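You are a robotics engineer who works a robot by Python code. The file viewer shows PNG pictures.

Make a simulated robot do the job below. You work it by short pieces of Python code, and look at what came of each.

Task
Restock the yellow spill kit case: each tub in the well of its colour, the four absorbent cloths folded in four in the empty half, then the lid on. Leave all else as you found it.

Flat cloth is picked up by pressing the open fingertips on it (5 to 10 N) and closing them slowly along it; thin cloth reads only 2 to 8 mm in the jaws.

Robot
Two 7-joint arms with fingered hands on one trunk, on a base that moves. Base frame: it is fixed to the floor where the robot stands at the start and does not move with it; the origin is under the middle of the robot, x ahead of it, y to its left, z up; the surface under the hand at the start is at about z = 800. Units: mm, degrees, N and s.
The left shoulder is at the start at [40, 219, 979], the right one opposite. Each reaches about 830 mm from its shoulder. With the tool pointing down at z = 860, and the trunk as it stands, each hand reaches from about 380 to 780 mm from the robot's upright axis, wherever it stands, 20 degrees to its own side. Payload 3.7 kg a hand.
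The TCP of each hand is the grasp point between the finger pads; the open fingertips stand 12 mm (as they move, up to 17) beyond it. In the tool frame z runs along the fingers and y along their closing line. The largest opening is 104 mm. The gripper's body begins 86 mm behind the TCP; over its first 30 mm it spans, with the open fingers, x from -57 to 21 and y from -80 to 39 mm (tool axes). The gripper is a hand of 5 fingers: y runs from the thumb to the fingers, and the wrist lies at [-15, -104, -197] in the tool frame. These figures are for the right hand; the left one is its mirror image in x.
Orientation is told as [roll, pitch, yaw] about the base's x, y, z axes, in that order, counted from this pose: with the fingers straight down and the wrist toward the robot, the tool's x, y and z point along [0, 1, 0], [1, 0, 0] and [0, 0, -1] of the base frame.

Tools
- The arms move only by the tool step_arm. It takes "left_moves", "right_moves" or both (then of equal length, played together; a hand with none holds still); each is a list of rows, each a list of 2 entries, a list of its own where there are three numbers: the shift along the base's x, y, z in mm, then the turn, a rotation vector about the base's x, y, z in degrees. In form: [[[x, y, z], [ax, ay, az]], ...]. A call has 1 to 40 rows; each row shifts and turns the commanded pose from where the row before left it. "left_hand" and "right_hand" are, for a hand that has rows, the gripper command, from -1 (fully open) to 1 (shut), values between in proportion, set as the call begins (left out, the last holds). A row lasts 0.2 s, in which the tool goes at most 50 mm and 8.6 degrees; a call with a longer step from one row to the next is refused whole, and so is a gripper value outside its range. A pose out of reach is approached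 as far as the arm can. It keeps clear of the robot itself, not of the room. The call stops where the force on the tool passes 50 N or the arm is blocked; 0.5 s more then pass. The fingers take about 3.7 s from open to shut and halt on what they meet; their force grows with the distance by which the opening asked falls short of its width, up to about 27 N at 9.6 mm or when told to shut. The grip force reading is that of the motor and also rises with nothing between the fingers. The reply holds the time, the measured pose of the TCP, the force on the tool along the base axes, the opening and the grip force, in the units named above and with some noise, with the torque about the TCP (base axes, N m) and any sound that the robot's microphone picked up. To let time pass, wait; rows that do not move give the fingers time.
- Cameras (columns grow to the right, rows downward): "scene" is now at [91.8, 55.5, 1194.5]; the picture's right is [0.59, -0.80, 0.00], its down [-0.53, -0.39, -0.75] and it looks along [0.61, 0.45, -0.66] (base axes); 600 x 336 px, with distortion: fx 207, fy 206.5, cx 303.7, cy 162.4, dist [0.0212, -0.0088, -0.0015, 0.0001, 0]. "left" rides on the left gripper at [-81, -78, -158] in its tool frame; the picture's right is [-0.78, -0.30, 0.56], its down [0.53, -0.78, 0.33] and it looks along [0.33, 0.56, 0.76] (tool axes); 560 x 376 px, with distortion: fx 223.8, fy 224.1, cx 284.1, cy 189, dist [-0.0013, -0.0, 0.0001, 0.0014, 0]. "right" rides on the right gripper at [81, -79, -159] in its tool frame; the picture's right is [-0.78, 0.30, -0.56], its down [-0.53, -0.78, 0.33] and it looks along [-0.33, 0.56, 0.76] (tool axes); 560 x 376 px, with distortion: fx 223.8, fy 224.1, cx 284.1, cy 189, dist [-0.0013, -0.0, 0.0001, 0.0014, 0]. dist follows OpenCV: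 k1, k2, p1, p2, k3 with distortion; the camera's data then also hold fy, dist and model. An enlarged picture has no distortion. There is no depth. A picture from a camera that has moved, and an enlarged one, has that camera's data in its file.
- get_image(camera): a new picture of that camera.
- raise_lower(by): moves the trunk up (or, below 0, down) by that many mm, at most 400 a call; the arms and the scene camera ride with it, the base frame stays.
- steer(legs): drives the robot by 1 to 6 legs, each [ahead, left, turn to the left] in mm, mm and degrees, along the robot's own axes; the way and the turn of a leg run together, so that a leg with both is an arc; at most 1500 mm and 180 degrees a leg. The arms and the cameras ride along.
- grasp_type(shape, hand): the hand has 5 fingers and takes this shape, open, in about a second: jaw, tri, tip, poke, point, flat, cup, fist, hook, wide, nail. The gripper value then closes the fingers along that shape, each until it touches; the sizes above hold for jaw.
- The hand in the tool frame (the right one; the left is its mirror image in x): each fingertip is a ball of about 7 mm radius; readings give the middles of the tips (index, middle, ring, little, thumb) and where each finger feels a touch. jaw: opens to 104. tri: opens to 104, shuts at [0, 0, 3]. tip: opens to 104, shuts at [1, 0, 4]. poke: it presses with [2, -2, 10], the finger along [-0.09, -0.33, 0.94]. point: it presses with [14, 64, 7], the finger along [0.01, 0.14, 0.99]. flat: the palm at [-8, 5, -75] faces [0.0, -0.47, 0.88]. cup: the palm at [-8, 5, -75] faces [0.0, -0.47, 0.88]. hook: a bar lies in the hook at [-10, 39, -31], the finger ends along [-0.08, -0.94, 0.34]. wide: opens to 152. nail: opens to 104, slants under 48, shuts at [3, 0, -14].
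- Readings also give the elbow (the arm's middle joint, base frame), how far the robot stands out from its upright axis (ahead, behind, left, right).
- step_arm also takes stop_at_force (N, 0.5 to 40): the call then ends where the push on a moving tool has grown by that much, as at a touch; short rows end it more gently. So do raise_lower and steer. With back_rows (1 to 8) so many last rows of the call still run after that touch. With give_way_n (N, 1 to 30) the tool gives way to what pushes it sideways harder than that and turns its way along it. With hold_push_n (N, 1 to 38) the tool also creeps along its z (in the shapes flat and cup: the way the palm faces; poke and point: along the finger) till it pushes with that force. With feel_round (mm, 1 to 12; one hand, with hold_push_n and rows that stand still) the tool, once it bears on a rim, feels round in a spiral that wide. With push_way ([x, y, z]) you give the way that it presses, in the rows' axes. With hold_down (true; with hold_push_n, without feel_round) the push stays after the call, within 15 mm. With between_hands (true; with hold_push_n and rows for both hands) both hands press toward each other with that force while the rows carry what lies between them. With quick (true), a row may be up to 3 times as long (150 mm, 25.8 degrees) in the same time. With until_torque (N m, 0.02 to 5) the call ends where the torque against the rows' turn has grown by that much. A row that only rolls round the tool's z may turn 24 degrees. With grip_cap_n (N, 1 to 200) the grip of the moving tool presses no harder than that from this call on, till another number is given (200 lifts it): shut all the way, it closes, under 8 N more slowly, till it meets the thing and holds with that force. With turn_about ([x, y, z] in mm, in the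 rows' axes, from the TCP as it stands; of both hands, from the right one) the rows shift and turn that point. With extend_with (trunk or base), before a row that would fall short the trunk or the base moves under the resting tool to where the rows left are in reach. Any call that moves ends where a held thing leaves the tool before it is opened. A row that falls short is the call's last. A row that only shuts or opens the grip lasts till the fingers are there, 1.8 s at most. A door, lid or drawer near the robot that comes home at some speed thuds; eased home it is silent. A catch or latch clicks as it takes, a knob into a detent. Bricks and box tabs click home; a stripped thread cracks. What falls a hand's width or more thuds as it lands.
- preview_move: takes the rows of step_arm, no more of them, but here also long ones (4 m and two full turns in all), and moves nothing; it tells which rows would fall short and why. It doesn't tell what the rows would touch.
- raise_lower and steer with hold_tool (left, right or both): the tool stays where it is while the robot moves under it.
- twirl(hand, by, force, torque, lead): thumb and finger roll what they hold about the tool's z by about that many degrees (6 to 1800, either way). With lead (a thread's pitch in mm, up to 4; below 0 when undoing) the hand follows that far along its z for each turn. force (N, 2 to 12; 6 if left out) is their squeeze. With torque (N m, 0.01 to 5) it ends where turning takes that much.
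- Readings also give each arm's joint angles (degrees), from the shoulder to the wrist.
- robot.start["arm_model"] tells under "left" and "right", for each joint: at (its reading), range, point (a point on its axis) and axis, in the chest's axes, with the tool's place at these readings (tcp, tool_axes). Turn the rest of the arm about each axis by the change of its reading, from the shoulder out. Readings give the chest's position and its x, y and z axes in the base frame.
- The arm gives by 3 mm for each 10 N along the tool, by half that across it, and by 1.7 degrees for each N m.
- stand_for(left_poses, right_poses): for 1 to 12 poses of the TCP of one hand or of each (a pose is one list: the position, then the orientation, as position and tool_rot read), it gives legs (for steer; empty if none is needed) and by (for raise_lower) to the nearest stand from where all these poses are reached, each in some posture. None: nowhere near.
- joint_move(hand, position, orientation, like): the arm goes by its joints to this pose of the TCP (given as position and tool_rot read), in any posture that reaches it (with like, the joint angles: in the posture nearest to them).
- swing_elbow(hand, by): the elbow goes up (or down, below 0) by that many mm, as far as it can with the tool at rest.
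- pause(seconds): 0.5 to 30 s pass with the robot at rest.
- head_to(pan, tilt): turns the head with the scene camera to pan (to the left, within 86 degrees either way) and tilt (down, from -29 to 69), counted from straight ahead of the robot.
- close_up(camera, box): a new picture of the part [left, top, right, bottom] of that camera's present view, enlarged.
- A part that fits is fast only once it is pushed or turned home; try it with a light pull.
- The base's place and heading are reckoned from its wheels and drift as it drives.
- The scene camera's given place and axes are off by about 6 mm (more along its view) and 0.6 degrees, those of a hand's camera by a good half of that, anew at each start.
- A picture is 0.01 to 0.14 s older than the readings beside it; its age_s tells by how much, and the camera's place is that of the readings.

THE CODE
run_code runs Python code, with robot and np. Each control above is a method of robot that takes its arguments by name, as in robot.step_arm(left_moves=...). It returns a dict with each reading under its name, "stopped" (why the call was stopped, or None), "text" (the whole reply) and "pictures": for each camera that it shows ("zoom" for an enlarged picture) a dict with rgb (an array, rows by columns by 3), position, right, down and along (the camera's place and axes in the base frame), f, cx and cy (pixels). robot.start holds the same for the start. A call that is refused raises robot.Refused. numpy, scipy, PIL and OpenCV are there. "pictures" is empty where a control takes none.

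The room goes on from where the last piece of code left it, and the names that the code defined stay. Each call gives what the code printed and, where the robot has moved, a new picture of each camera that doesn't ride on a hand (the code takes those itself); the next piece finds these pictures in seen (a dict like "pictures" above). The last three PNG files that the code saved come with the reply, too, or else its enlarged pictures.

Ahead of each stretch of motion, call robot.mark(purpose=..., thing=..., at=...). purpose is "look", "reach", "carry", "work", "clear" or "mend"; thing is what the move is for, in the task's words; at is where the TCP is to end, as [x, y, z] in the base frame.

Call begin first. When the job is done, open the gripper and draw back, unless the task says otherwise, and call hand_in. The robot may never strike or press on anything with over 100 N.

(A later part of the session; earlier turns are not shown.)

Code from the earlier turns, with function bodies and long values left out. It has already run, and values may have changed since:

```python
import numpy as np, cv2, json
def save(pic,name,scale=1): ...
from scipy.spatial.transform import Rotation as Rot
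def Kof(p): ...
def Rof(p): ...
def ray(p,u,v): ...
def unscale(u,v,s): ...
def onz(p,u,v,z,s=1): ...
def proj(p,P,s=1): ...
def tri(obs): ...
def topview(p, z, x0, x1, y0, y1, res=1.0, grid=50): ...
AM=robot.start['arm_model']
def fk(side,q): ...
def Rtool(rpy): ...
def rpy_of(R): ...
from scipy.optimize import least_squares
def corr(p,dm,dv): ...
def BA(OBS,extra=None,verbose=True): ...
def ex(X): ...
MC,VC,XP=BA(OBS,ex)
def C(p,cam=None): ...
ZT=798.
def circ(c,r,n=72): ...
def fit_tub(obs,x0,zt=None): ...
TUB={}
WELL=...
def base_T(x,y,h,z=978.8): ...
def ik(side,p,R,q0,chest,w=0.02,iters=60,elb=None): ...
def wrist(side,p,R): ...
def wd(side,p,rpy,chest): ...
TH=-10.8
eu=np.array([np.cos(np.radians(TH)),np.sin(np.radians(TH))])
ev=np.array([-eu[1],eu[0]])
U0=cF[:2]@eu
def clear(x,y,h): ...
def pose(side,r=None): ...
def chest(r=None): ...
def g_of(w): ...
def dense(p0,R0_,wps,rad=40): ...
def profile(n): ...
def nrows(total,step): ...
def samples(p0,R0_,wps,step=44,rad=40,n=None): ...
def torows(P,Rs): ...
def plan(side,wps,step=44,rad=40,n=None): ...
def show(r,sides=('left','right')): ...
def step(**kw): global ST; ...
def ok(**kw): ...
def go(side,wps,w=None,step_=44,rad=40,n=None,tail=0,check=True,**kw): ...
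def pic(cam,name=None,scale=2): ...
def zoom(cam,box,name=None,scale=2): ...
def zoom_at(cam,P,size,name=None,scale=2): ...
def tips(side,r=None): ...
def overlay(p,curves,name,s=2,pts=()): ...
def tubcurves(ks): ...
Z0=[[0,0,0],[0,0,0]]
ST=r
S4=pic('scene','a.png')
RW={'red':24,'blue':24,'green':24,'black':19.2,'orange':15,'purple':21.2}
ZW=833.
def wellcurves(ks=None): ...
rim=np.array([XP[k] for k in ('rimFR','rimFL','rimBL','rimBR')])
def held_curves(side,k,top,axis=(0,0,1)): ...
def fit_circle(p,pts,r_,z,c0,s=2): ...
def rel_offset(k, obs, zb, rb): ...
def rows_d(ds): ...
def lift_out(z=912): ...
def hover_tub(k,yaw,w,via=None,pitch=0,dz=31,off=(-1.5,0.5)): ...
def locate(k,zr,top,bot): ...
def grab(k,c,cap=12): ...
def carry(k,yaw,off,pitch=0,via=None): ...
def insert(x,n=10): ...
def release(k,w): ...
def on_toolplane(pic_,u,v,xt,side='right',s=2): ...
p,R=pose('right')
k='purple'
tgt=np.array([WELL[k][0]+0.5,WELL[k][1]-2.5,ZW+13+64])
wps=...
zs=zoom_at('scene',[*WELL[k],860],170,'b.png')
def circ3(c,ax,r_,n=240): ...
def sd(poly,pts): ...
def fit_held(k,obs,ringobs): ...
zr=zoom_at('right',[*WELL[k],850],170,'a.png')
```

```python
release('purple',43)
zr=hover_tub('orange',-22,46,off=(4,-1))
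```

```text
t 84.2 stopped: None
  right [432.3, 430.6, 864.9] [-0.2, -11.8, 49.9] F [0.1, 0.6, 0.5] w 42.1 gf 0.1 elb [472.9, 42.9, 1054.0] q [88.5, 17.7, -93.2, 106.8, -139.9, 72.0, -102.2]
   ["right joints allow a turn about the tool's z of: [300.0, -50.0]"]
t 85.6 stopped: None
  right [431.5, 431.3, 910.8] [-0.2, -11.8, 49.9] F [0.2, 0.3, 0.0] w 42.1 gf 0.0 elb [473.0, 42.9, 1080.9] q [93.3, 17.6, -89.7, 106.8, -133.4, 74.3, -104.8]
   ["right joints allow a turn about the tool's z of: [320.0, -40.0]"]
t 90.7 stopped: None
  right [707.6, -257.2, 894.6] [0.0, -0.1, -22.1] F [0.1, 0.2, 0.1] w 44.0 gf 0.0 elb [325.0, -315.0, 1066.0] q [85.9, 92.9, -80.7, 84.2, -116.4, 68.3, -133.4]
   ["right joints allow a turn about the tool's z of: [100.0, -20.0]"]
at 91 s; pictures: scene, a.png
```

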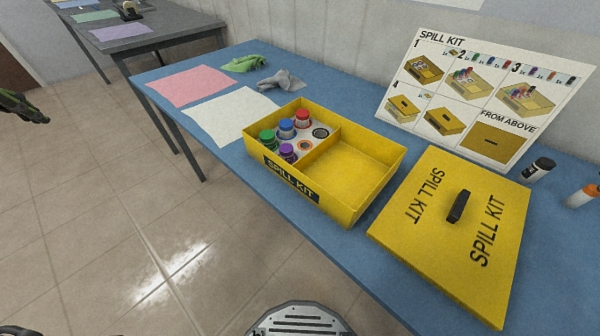

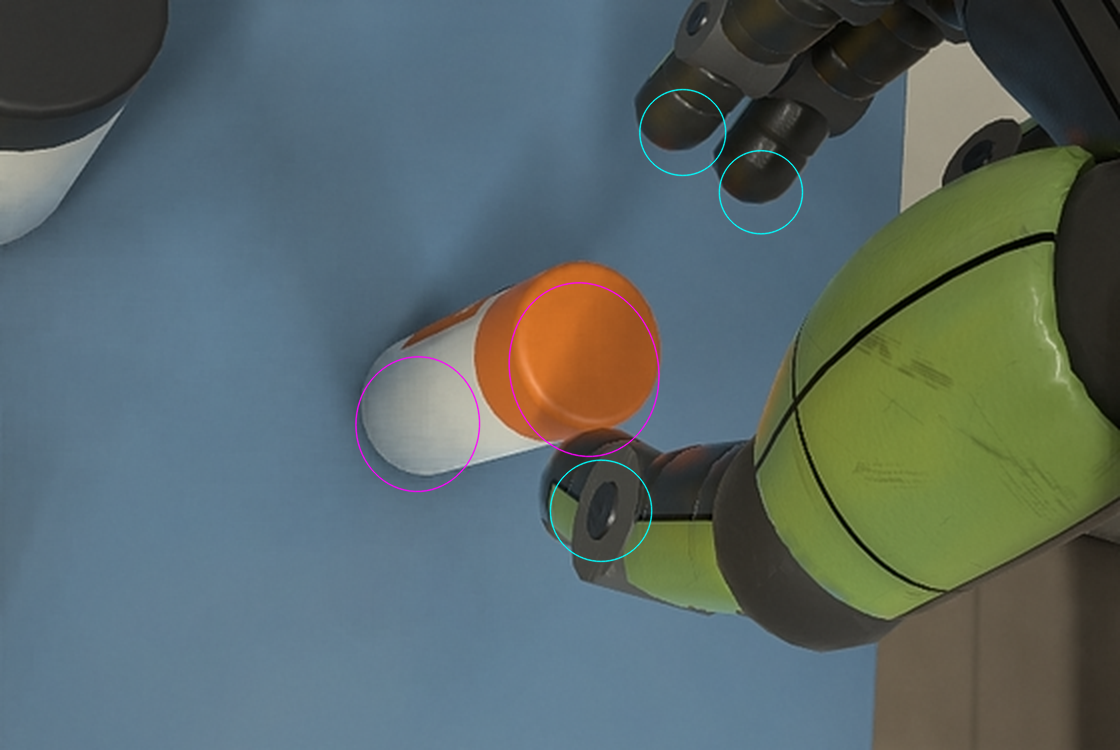

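```python
c=locate('orange',zr,[(585,261),(661,350),(632,283),(645,400)],[(362,405),(428,474),(385,455)])
p,R=pose('right'); c=c+1.0*R[:2,1]
r=grab('orange',c,cap=10)
zr,zs=carry('orange',34,(-1.0,-2.0))
```

```text
top [ 707.3 -256.7] [-0.2  0.2  0.  -0.3] bot [ 707.  -257.2] [ 0.2  0.2 -0.3]
t 92.5 stopped: None
  right [708.0, -258.3, 862.1] [0.0, -0.1, -22.1] F [-0.1, 0.1, 0.5] w 44.0 gf 0.0 elb [323.9, -316.1, 1065.1] q [82.4, 93.1, -83.5, 84.3, -116.8, 62.7, -130.5]
   ["right joints allow a turn about the tool's z of: [100.0, -20.0]"]
t 94.2 stopped: None
  right [707.9, -258.5, 862.1] [0.0, -0.1, -22.1] F [-0.1, 0.0, 0.1] w 18.6 gf 7.9 elb [323.9, -316.1, 1065.1] q [82.4, 93.2, -83.5, 84.3, -116.8, 62.7, -130.5]
   ['right_touch: [[6.3, 9.8, 4.2], [-5.6, 10.7, 3.6], -, -, [0.5, -15.3, 2.7]]', "right joints allow a turn about the tool's z of: [100.0, -20.0]"]
t 99.8 stopped: None
  right [509.1, 418.0, 911.0] [0.0, -0.1, 34.1] F [0.2, 0.4, 0.2] w 17.6 gf 10.8 elb [469.1, 56.1, 1066.1] q [90.0, 15.2, -81.5, 87.6, -124.4, 83.5, -113.1]
   ['right_touch: [[7.4, 10.3, 4.4], [-7.6, 12.4, 3.8], -, -, [-0.7, -14.1, 2.9]]', "right joints allow a turn about the tool's z of: [90.0, -40.0]"]
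at 100 s; pictures: scene, a.png, b.png
```

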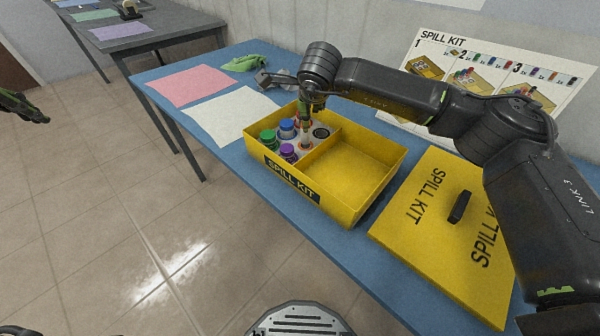

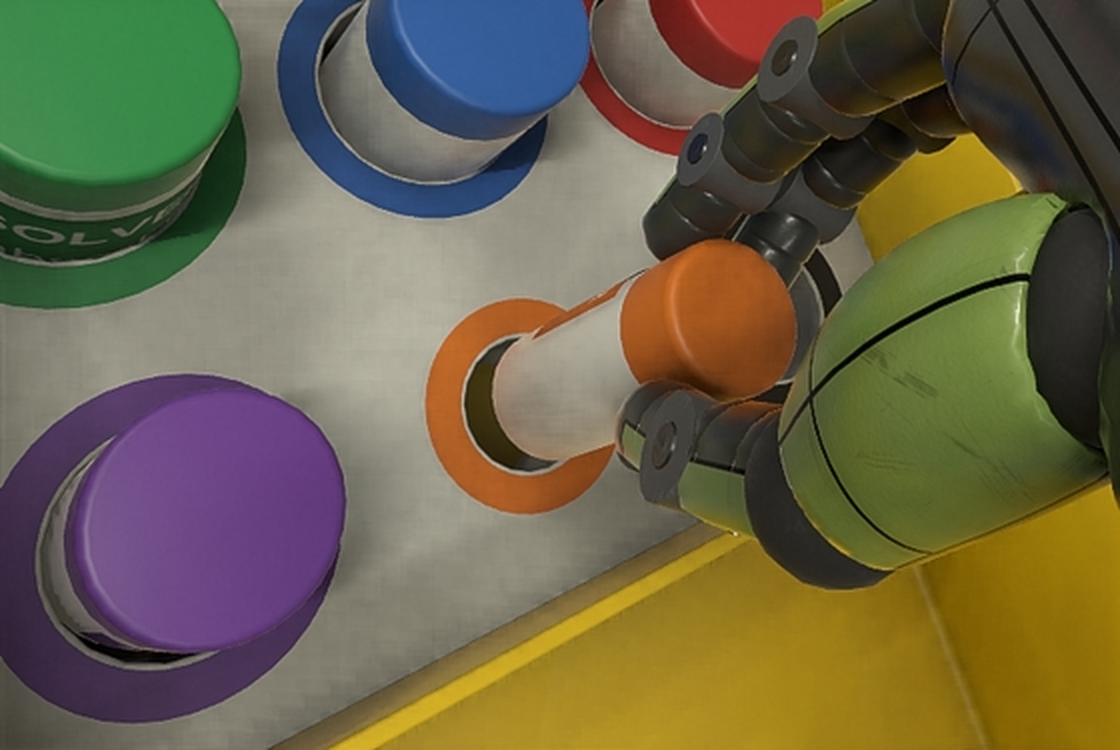

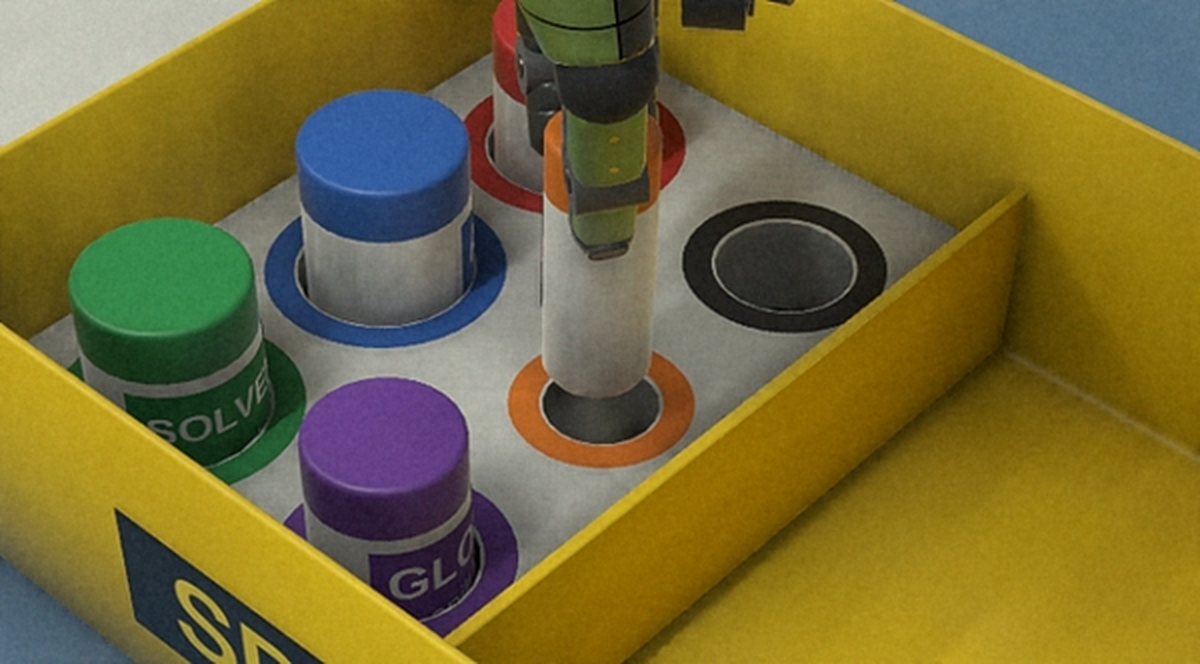

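```python
x=rel_offset('orange',[(zr,[(426,402),(520,298),(527,514),(455,328),(455,480),(590,486)],[(494,398),(503,360),(503,430),(528,455),(555,461)]),
 (zs,[(508,402),(695,403),(602,467),(535,448),(668,448)],[(541,358),(651,360),(598,397),(560,386),(637,386)])],911-63,13.8)
r=insert(x,11)
```

```text
right well [508.  416.8] [ 0.1  0.5  0.3  0.2 -0.   0.4] tub [506.8 416.6] [-0.1  0.1 -0.   0.   0. ] d [1.1 0.2] slope [-0.5  0.1]
scene well [507.9 417.4] [ 0.4  0.5 -0.1  0.2 -0.1] tub [507.1 418.6] [ 0.5  0.2  0.  -0.2  0.2] d [ 0.8 -1.2] slope [-0.9 -0.6]
shift xy, dz [ 1.9 -0.2  1.3]
t 102.6 stopped: stopped in row 11 (right hand): the force on the tool changed by as much as was asked; the commanded pose now lies on the row's line, as far along as the tool got
  right [510.4, 417.7, 864.7] [0.0, 0.0, 34.1] F [-0.2, 0.0, 1.3] w 17.8 gf 10.0 elb [470.0, 53.9, 1043.0] q [86.0, 15.7, -84.6, 87.9, -128.3, 79.8, -111.0]
   ['right_touch: [[7.2, 9.5, 3.8], [-5.7, 10.8, 4.1], -, -, [0.0, -15.7, 2.9]]', "right joints allow a turn about the tool's z of: [90.0, -40.0]", "stopped in row 11 (right hand): the force on the tool changed by as much as was asked; the commanded pose now lies on the row's line, as far along as the tool got"]
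at 103 s; pictures: scene
```

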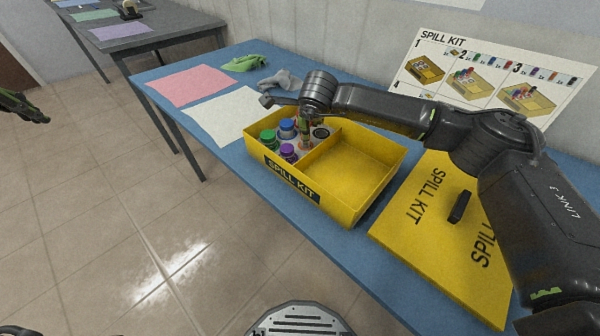

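```python
release('orange',30)
zr=hover_tub('black',-22,54,via=[([670,-110,940],[0,0,-15])],off=(4,-1.5))
```

```text
t 103.9 stopped: None
  right [510.5, 417.7, 864.4] [0.0, 0.0, 34.1] F [0.0, 0.1, 0.4] w 29.2 gf 0.1 elb [470.0, 53.9, 1043.0] q [86.0, 15.7, -84.6, 88.0, -128.3, 79.7, -110.9]
   ["right joints allow a turn about the tool's z of: [90.0, -40.0]"]
t 104.8 stopped: None
  right [511.0, 417.5, 912.8] [0.0, 0.0, 34.0] F [0.1, 0.2, 0.3] w 29.2 gf 0.0 elb [470.1, 55.8, 1068.9] q [90.6, 15.3, -82.0, 87.3, -123.8, 83.1, -113.2]
   ["right joints allow a turn about the tool's z of: [90.0, -40.0]"]
t 109.2 stopped: None
  right [746.1, -166.5, 898.4] [0.0, 0.1, -21.7] F [0.2, 0.3, 0.5] w 53.2 gf 0.0 elb [382.8, -272.1, 1057.9] q [82.8, 79.7, -75.0, 81.3, -121.9, 75.0, -125.9]
   ["right joints allow a turn about the tool's z of: [90.0, -30.0]"]
at 109 s; pictures: scene, a.png
```

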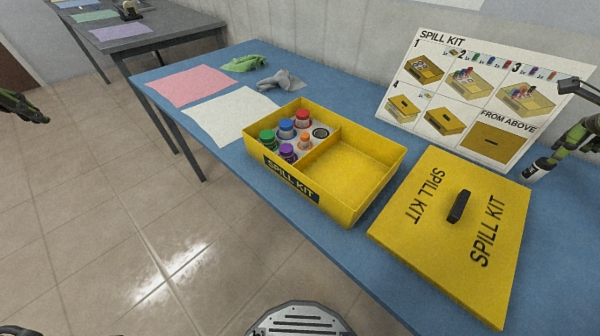

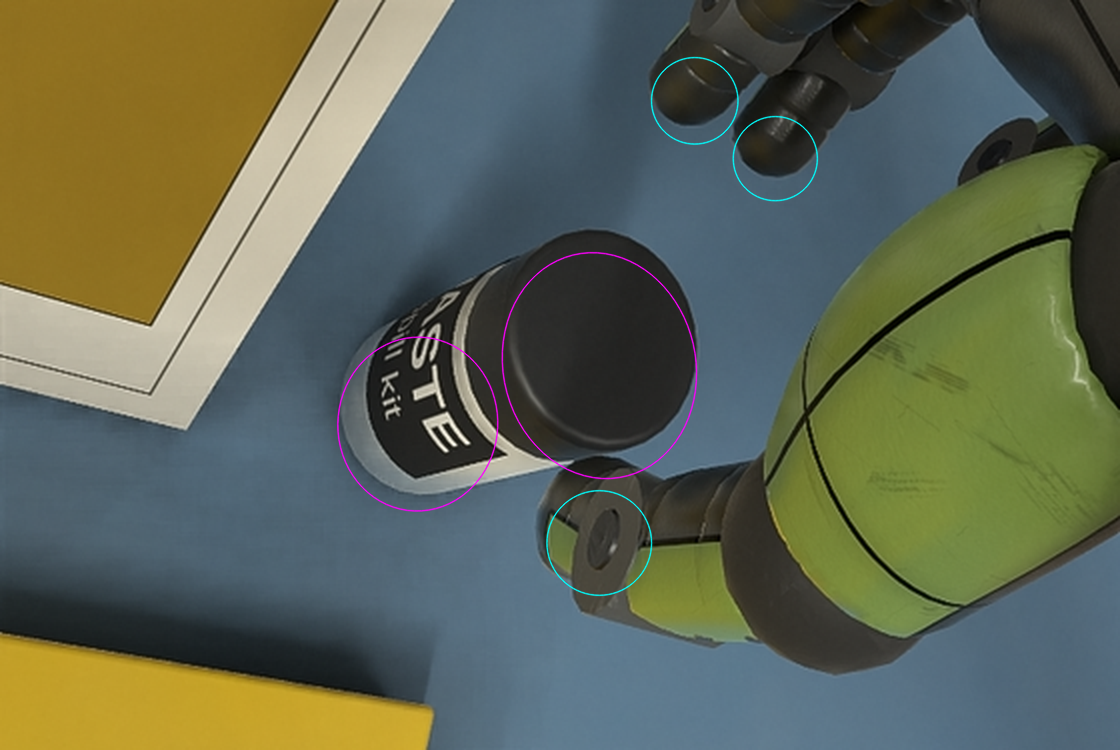

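```python
c=locate('black',zr,[(595,229),(698,345),(660,259),(680,410)],[(341,405),(422,494),(368,468)])
p,R=pose('right'); c=c+0.8*R[:2,1]
r=grab('black',c,cap=11)
zr,zs=carry('black',42,(-0.3,-2.0),via=[([665,-90,985],[0,0,-12])])
```

```text
top [ 746.5 -166.6] [-0.   0.2 -0.1 -0.2] bot [ 745.9 -166.5] [ 0.2  0.2 -0.3]
t 110.8 stopped: None
  right [746.7, -166.7, 868.1] [-0.1, 0.1, -21.7] F [0.0, 0.1, 0.4] w 53.2 gf 0.1 elb [382.0, -272.9, 1053.0] q [79.3, 79.9, -76.5, 81.4, -122.4, 70.7, -123.4]
   ["right joints allow a turn about the tool's z of: [90.0, -30.0]"]
t 112.7 stopped: None
  right [746.7, -166.7, 868.1] [0.0, 0.1, -21.7] F [0.2, 0.2, 0.3] w 27.8 gf 7.9 elb [382.0, -272.9, 1053.0] q [79.3, 79.9, -76.5, 81.4, -122.4, 70.7, -123.3]
   ['right_touch: [[6.3, 14.7, 3.9], [-6.8, 16.6, 3.8], -, -, [-0.4, -18.9, 2.5]]', "right joints allow a turn about the tool's z of: [90.0, -30.0]"]
t 118.0 stopped: None
  right [583.8, 401.8, 916.3] [0.1, -0.1, 41.7] F [-0.3, 0.1, -0.1] w 27.0 gf 11.0 elb [476.1, 31.9, 1064.0] q [89.6, 19.8, -79.4, 77.0, -118.8, 73.3, -134.0]
   ['right_touch: [[5.8, 13.6, 4.5], [-7.2, 16.2, 3.9], -, -, [-0.7, -19.5, 2.7]]', "right joints allow a turn about the tool's z of: [80.0, -20.0]"]
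at 118 s; pictures: scene, a.png, b.png
```

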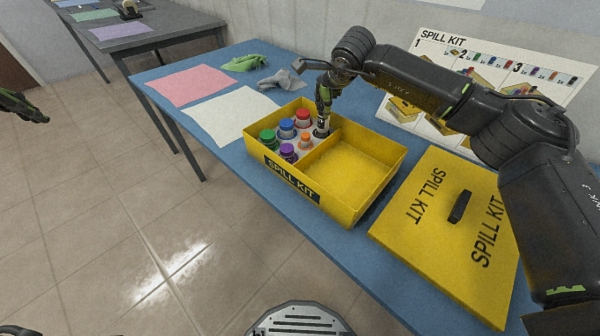

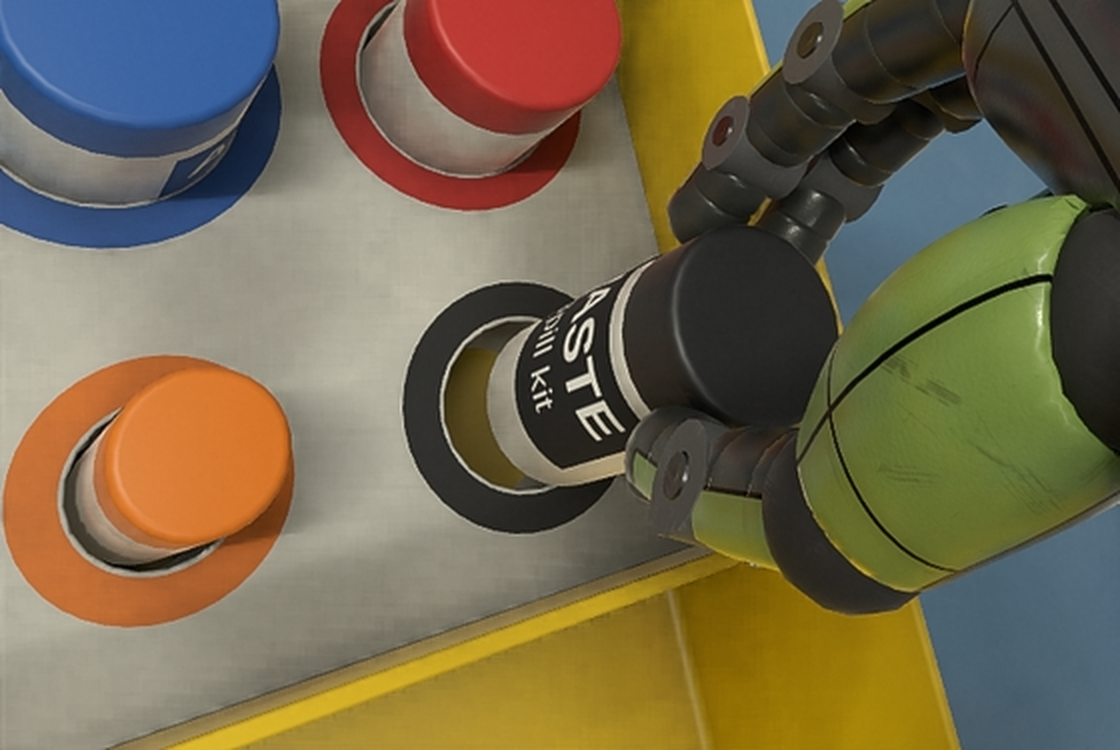

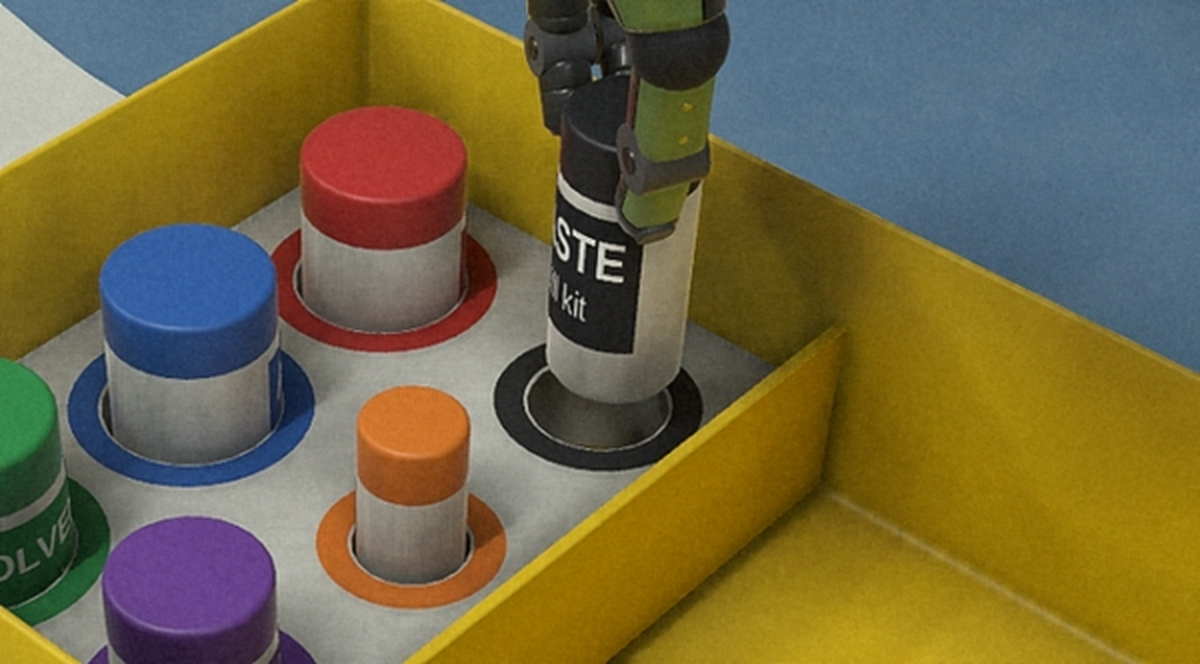

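```python
x=rel_offset('black',[(zr,[(403,402),(520,281),(525,533),(435,317),(435,490),(590,509)],[(486,405),(497,360),(497,445),(528,477),(560,486)]),
 (zs,[(494,400),(703,405),(600,470),(525,447),(520,357)],[(546,352),(681,360),(615,404),(568,389),(660,391)])],916.3-68.5,17.6)
r=step(right_moves=rows_d([[x[0]*.7,x[1]*.7,-3],[x[0]*.3,x[1]*.3,-4]]+[[0,0,-5]]*9),stop_at_force=4)
```

```text
right well [582.  402.4] [ 0.1  0.2  0.2  0.4 -0.2  0.5] tub [583.1 399.5] [ 0. -0. -0. -0.  0.] d [-1.1  2.9] slope [-0.5  0. ]
scene well [582.8 403.1] [ 0.3  0.1 -0.2 -0.  -0.3] tub [583.6 400.5] [ 0.4  0.6  0.5 -0.1 -0.4] d [-0.8  2.6] slope [-1.1 -0.5]
shift xy, dz [-1.   2.8 -0. ]
t 120.8 stopped: stopped in row 11 (right hand): the force on the tool changed by as much as was asked; the commanded pose now lies on the row's line, as far along as the tool got
  right [582.5, 404.9, 870.7] [0.0, -0.1, 41.8] F [-0.1, 0.0, 1.4] w 27.3 gf 11.4 elb [475.0, 32.0, 1041.8] q [85.7, 19.7, -81.8, 77.3, -122.2, 69.4, -131.9]
   ['right_touch: [[6.2, 13.7, 3.6], [-7.6, 15.9, 4.3], -, -, [0.4, -19.2, 3.4]]', "right joints allow a turn about the tool's z of: [80.0, -20.0]", "stopped in row 11 (right hand): the force on the tool changed by as much as was asked; the commanded pose now lies on the row's line, as far along as the tool got"]
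at 121 s; pictures: scene
```

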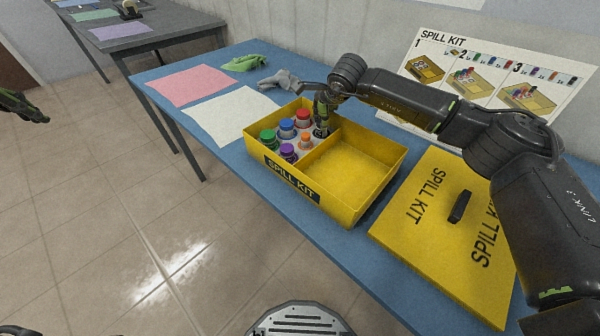

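```python
robot.mark(purpose="clear",thing="black tub",at=[582,405,965])
step(right_moves=[Z0],right_hand=g_of(38)); lift_out(965)
Zc1=zoom('scene',[125,35,315,155],'a.png')
def totab(P): P=np.array(P); return np.array([P[...,:2]@eu-U0,P[...,:2]@ev]).T
def fromtab(u,v): return (u+U0)*eu+v*ev
def tabview(p,z,u0,u1,v0,v1,res=1.0,grid=50,pts=(),name=None):
    # top view in table axes: up=+u (from front edge), left=+v
    q=dict(p); Rt=np.array([[*eu,0],[*ev,0],[0,0,1]])
    q['position']=Rt@np.array(p['position'])-[U0,0,0]
    for k in ('right','down','along'): q[k]=Rt@np.array(p[k])
    im=topview(q,z,u0,u1,v0,v1,res,grid)
    for u,v in pts: cv2.circle(im,(int(round((v1-v)/res)),int(round((u1-u)/res))),4,(255,0,255),1)
    if name: save(im,name)
    return im
tabview(C(Zc1),ZT,-50,780,550,1480,0.8,50,name='b.png')
print(totab(rim), totab([XP[k] for k in ('lidFL','lidFR','lidBR','lidBL')]), totab([XP['floorBD']]))
```

```text
t 122.3 stopped: None
  right [582.7, 405.0, 870.5] [0.0, 0.0, 41.8] F [-0.1, 0.0, 0.3] w 37.0 gf 0.0 elb [475.0, 32.0, 1041.8] q [85.7, 19.7, -81.8, 77.3, -122.2, 69.4, -131.9]
   ["right joints allow a turn about the tool's z of: [80.0, -20.0]"]
t 124.2 stopped: None
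  right [582.8, 404.7, 964.8] [0.0, -0.1, 41.8] F [-0.3, 0.2, -0.2] w 37.3 gf 0.0 elb [472.9, 40.0, 1091.1] q [94.6, 18.2, -78.0, 74.1, -114.8, 76.8, -136.4]
   ["right joints allow a turn about the tool's z of: [80.0, -20.0]"]
[[ 68.  261. ]
 [ 68.2 638.5]
 [313.7 637.2]
 [313.4 260.2]] [[ 88.4 225.9]
 [ 89.2 -34.5]
 [476.9 -32.2]
 [477.7 227.5]] [[311.1 456.9]]
at 124 s; pictures: scene, a.png, b.png
```

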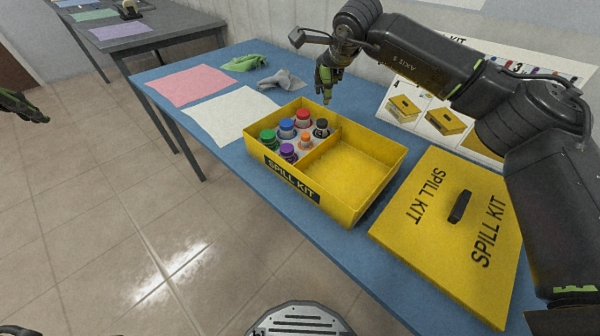

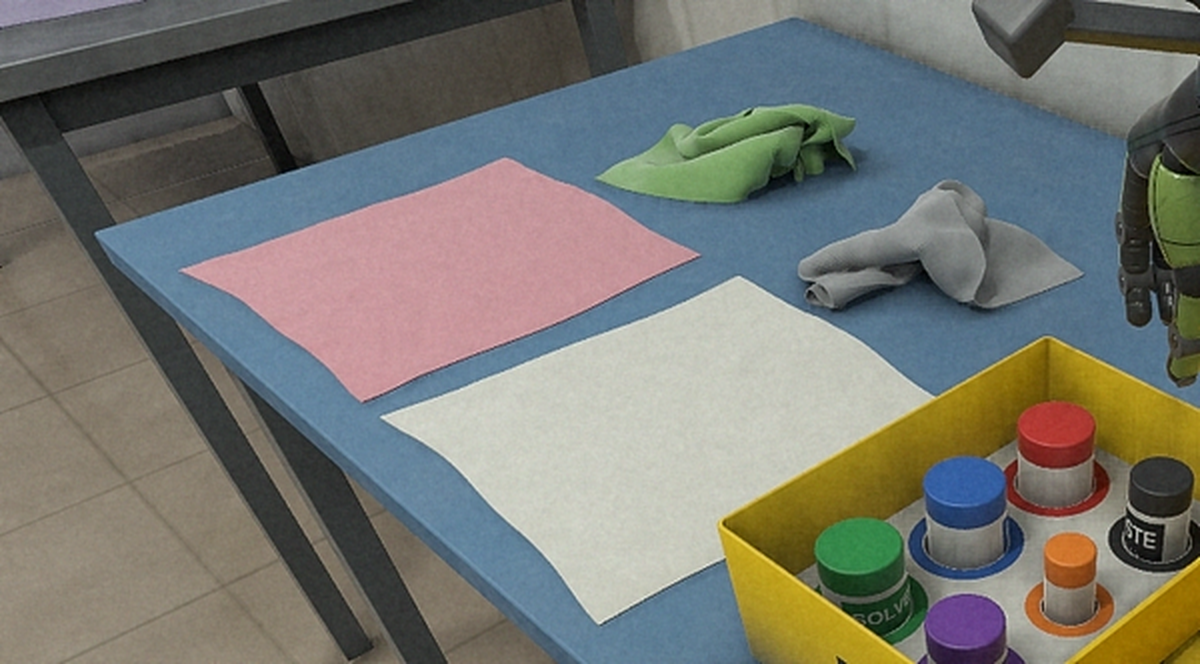

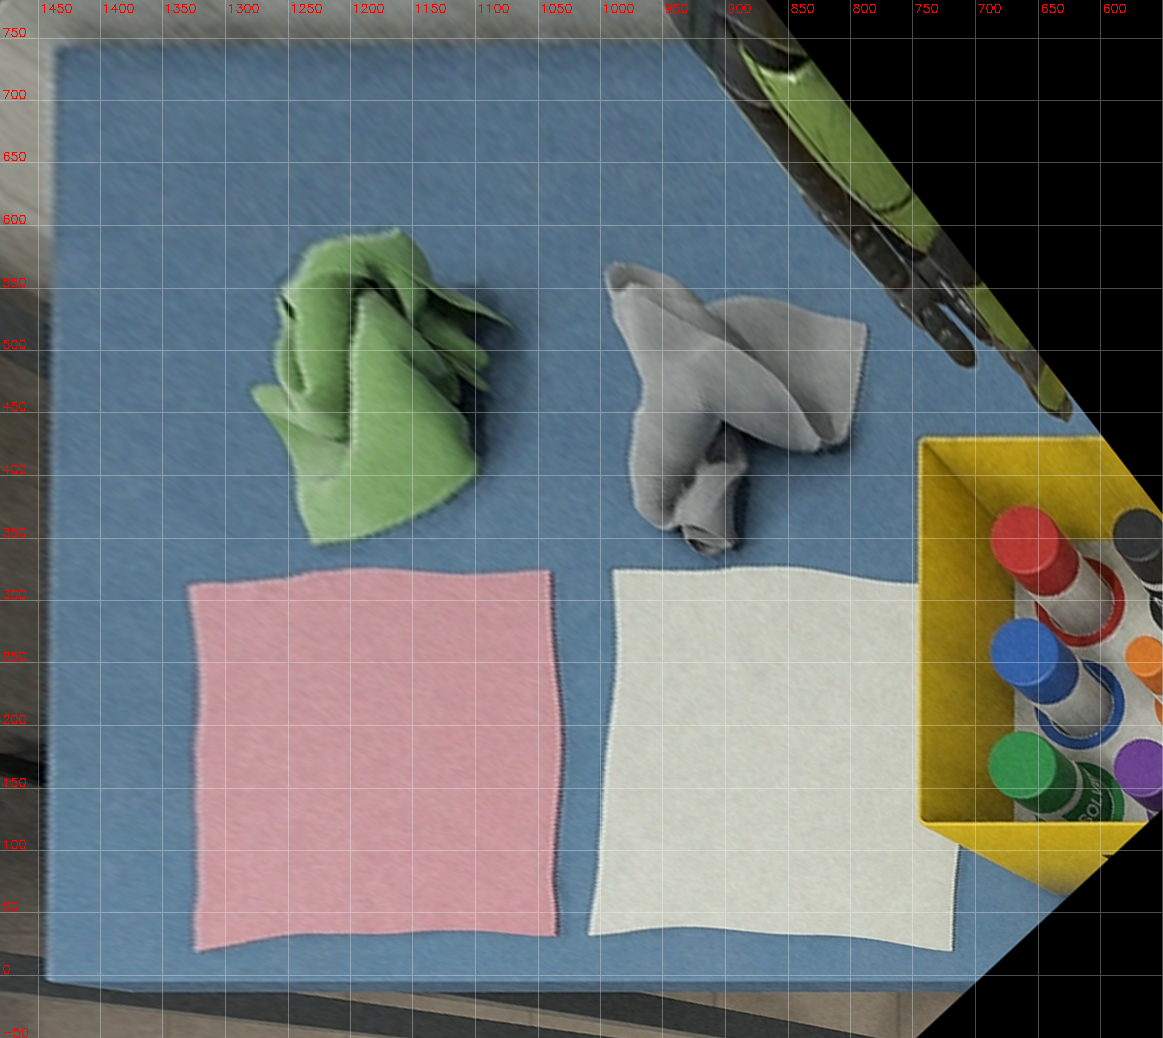

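```python
S4['cam']='scene'
for z in (750,800,900): print(z,totab([onz(C(S4),207,103,z,2),onz(C(S4),452,47,z,2)]))
print('legs foot',totab([onz(C(S4),408,362,0,2),onz(C(S4),352,307,0,2)]))
def leg_to(xy,h,r=None):
    r=r or ST; x,y,h0=r['robot x, y, heading']; th=np.radians(h-h0)
    d=Rot.from_euler('z',-h0,degrees=True).as_matrix()[:2,:2]@(np.array(xy)-[x,y])
    k=np.sinc(th/2/np.pi); v=Rot.from_euler('z',-th/2).as_matrix()[:2,:2]@d/k
    return [float(v[0]),float(v[1]),float(h-h0)]
print(fromtab(-330,970),leg_to(fromtab(-330,970),TH))
def T3(u,v,z): return np.array([*fromtab(u,v),z])
def RT(roll=0,pitch=0,yaw=0): return Rtool([roll,pitch,yaw+TH])
ch=base_T(*fromtab(-330,970),TH,1063)
rng=np.random.default_rng(0)
def sols(side,p,R,ch,n=25):
    out=[]; lo,hi=np.array(AM[side]['range']).T
    for i in range(n):
        q,e=ik(side,p,R,rng.uniform(lo,hi),ch,w=0.001,iters=80)
        if e<1:
            m=np.min(np.minimum(q-lo,hi-q)); el=fk(side,q)[2][3]
            out.append((round(m),np.round(q).tolist(),np.round(el).tolist()))
    return sorted(out,reverse=True)
for side,u,v,yaw in [('right',175,725,0),('left',175,990,0),('right',180,857,90),('right',180,857,-90),('left',180,857,-90),('left',180,1180,-90),('right',180,1180,90),('right',190,360,0)]:
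    print(side,u,v,yaw); 
    for s in sols(side,T3(u,v,810),RT(0,0,yaw),ch,14)[:3]: print('   ',s)
```

```text
750 [[  30.9 2038.5]
 [ 890.1 2009.6]]
800 [[  12.6 1861. ]
 [ 788.8 1834.9]]
900 [[ -24.  1506. ]
 [ 586.2 1485.5]]
legs foot [[  42.5 1386.5]
 [  36.1 1820.5]]
[ 85.6 971.2] [196.64327185358013, 832.0057035363956, -39.900000000000006]
right 175 725 0
    (30, [90.0, 59.0, -101.0, 114.0, -129.0, 62.0, -114.0], [218.0, -484.0, -5.0])
    (30, [89.0, 59.0, -99.0, 114.0, -129.0, 62.0, -114.0], [218.0, -485.0, -7.0])
    (30, [87.0, 60.0, -97.0, 114.0, 51.0, -63.0, 65.0], [217.0, -485.0, -13.0])
left 175 990 0
    (33, [89.0, 22.0, -99.0, 104.0, -131.0, 78.0, -91.0], [341.0, 318.0, -9.0])
    (23, [67.0, 21.0, -74.0, 104.0, 35.0, -92.0, 73.0], [322.0, 312.0, -110.0])
    (21, [70.0, 22.0, -77.0, 104.0, -143.0, 91.0, -104.0], [326.0, 316.0, -96.0])
right 180 857 90
    (45, [76.0, 38.0, -78.0, 82.0, -73.0, 67.0, 127.0], [295.0, -401.0, -59.0])
    (33, [61.0, 32.0, -52.0, 82.0, -89.0, 82.0, 129.0], [288.0, -376.0, -124.0])
    (24, [54.0, 26.0, -39.0, 82.0, -99.0, 91.0, 129.0], [284.0, -350.0, -158.0])
right 180 857 -90
    (10, [97.0, 9.0, -112.0, 76.0, 87.0, -105.0, 154.0], [354.0, -251.0, 32.0])
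    (9, [96.0, 9.0, -110.0, 76.0, 85.0, -106.0, 154.0], [355.0, -253.0, 27.0])
    (7, [95.0, 9.0, -109.0, 76.0, 83.0, -108.0, 154.0], [355.0, -255.0, 21.0])
left 180 857 -90
    (28, [76.0, 5.0, -77.0, 64.0, -86.0, 63.0, 142.0], [349.0, 226.0, -70.0])
    (26, [70.0, 3.0, -65.0, 64.0, -97.0, 71.0, 142.0], [341.0, 215.0, -101.0])
    (26, [70.0, 3.0, -66.0, 64.0, 83.0, -71.0, -38.0], [341.0, 216.0, -100.0])
left 180 1180 -90
    (47, [83.0, 49.0, -90.0, 78.0, -59.0, 68.0, 111.0], [262.0, 442.0, -25.0])
    (34, [64.0, 45.0, -58.0, 78.0, -78.0, 81.0, 117.0], [257.0, 429.0, -93.0])
    (30, [60.0, 43.0, -51.0, 78.0, 98.0, -85.0, -63.0], [257.0, 422.0, -107.0])
right 180 1180 90
    (8, [87.0, -15.0, -100.0, 39.0, -59.0, 54.0, 134.0], [340.0, -119.0, -18.0])
    (8, [86.0, -15.0, -97.0, 39.0, -63.0, 55.0, 135.0], [340.0, -120.0, -23.0])
    (8, [84.0, -15.0, -92.0, 39.0, 111.0, -56.0, -44.0], [339.0, -121.0, -31.0])
right 190 360 0
    (52, [44.0, 66.0, -25.0, 58.0, 77.0, -63.0, -23.0], [149.0, -507.0, -88.0])
    (51, [44.0, 66.0, -24.0, 58.0, 77.0, -64.0, -23.0], [149.0, -507.0, -88.0])
    (39, [39.0, 53.0, 4.0, 58.0, 55.0, -76.0, -29.0], [175.0, -476.0, -134.0])
at 124 s; pictures: none, as the robot has not moved
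```

```python
robot.mark(purpose="reach",thing="white absorbent cloth",at=[float(v) for v in T3(175,727,810)])
r=robot.steer(legs=[leg_to(fromtab(-330,970),TH)]); ST=r; show(r); print(r['robot x, y, heading'],r['chest position'])
r=robot.head_to(pan=0,tilt=42); ST=r
S5=pic('scene','a.png')
tabview(C(S5),ZT,-50,780,200,1480,1.1,50,name='b.png')
```

```text
t 129.0 stopped: None
  left [508.8, 1417.9, 1023.8] [-0.3, 0.6, -10.2] F [0.1, 0.1, -0.1] w 103.7 gf 0.1 elb [213.0, 1496.1, 1011.0] q [-12.0, 77.9, 58.0, 106.8, 84.9, -100.8, 6.6]
  right [684.1, 835.4, 964.6] [0.0, 0.0, 2.4] F [-0.2, 0.5, 0.1] w 37.3 gf 0.1 elb [367.1, 622.0, 1091.0] q [94.6, 18.4, -77.9, 74.2, -114.7, 76.8, -136.4]
[80.0, 980.2, -10.1] [82.1, 981.9, 1061.3]
at 130 s; pictures: scene, a.png, b.png
```

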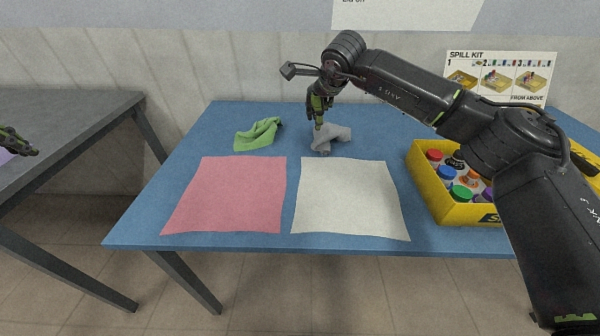

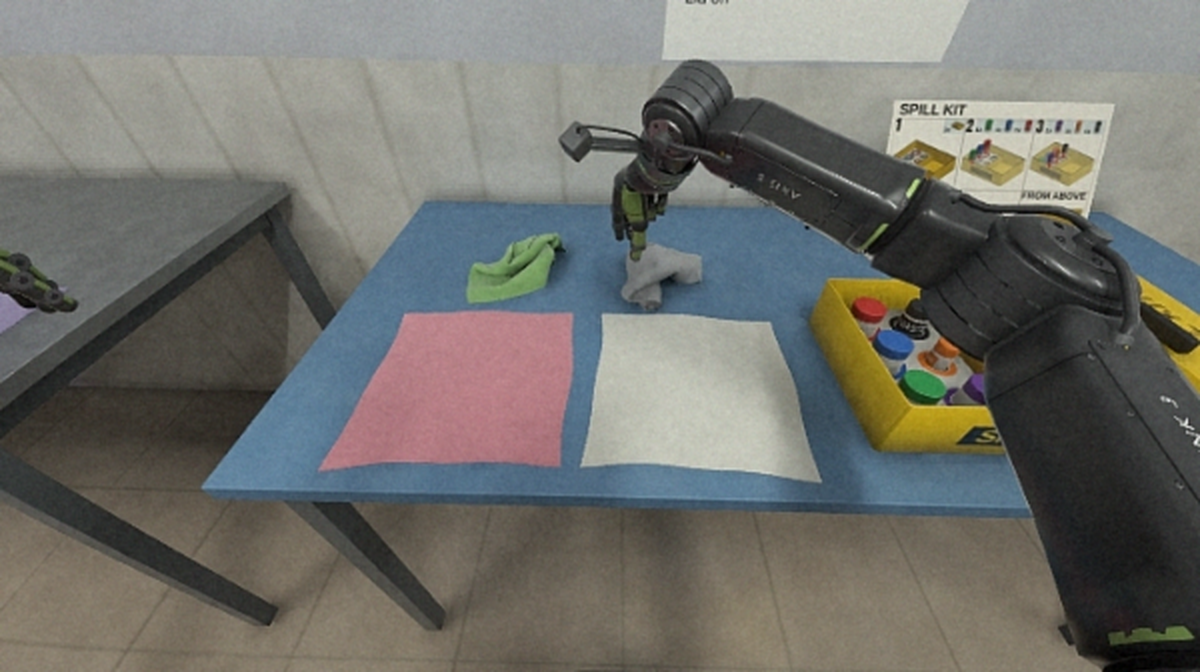

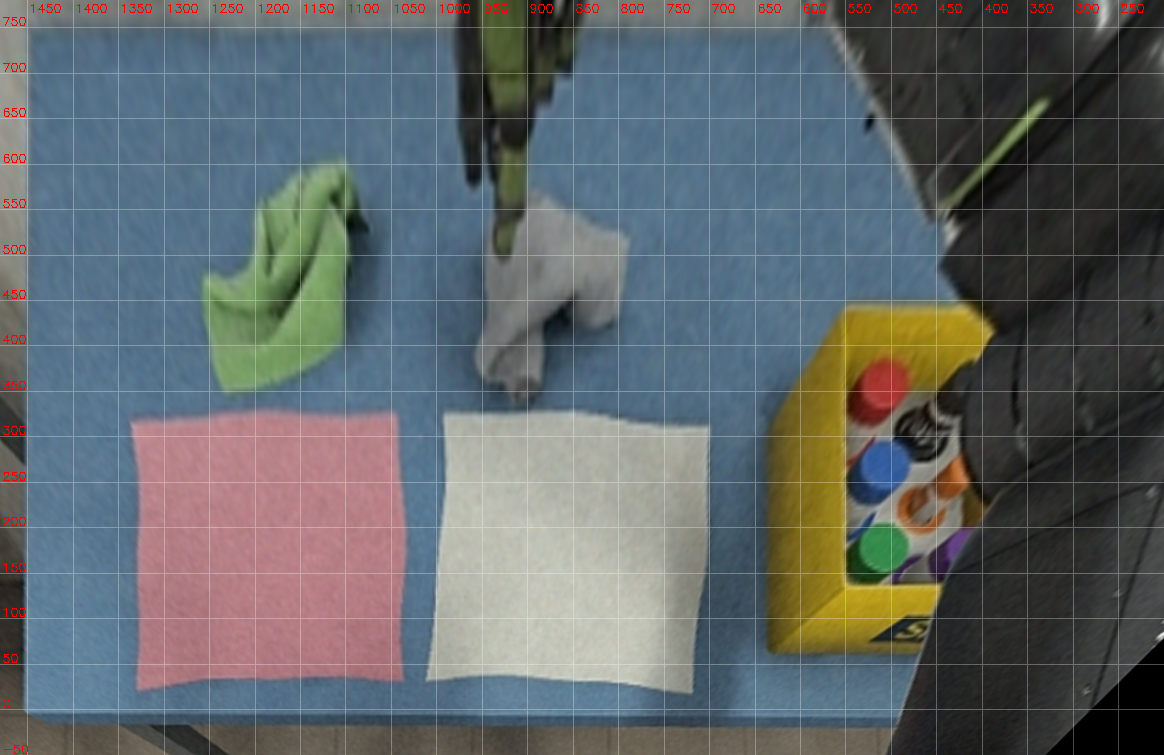

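```python
Zw=zoom('scene',[270,140,430,250]); Zg0=zoom('scene',[215,100,365,165],'b.png')
robot.mark(purpose="look",thing="notice on the wall",at=[684,835,965])
r=robot.head_to(pan=0,tilt=15); ST=r
z=zoom('scene',[280,0,520,150],'a.png')
r=robot.head_to(pan=0,tilt=42); ST=r
tabview(C(Zw),ZT,0,360,670,1050,0.4,25,name='c.png')
```

```text
at 133 s; pictures: scene, b.png, a.png, c.png
```

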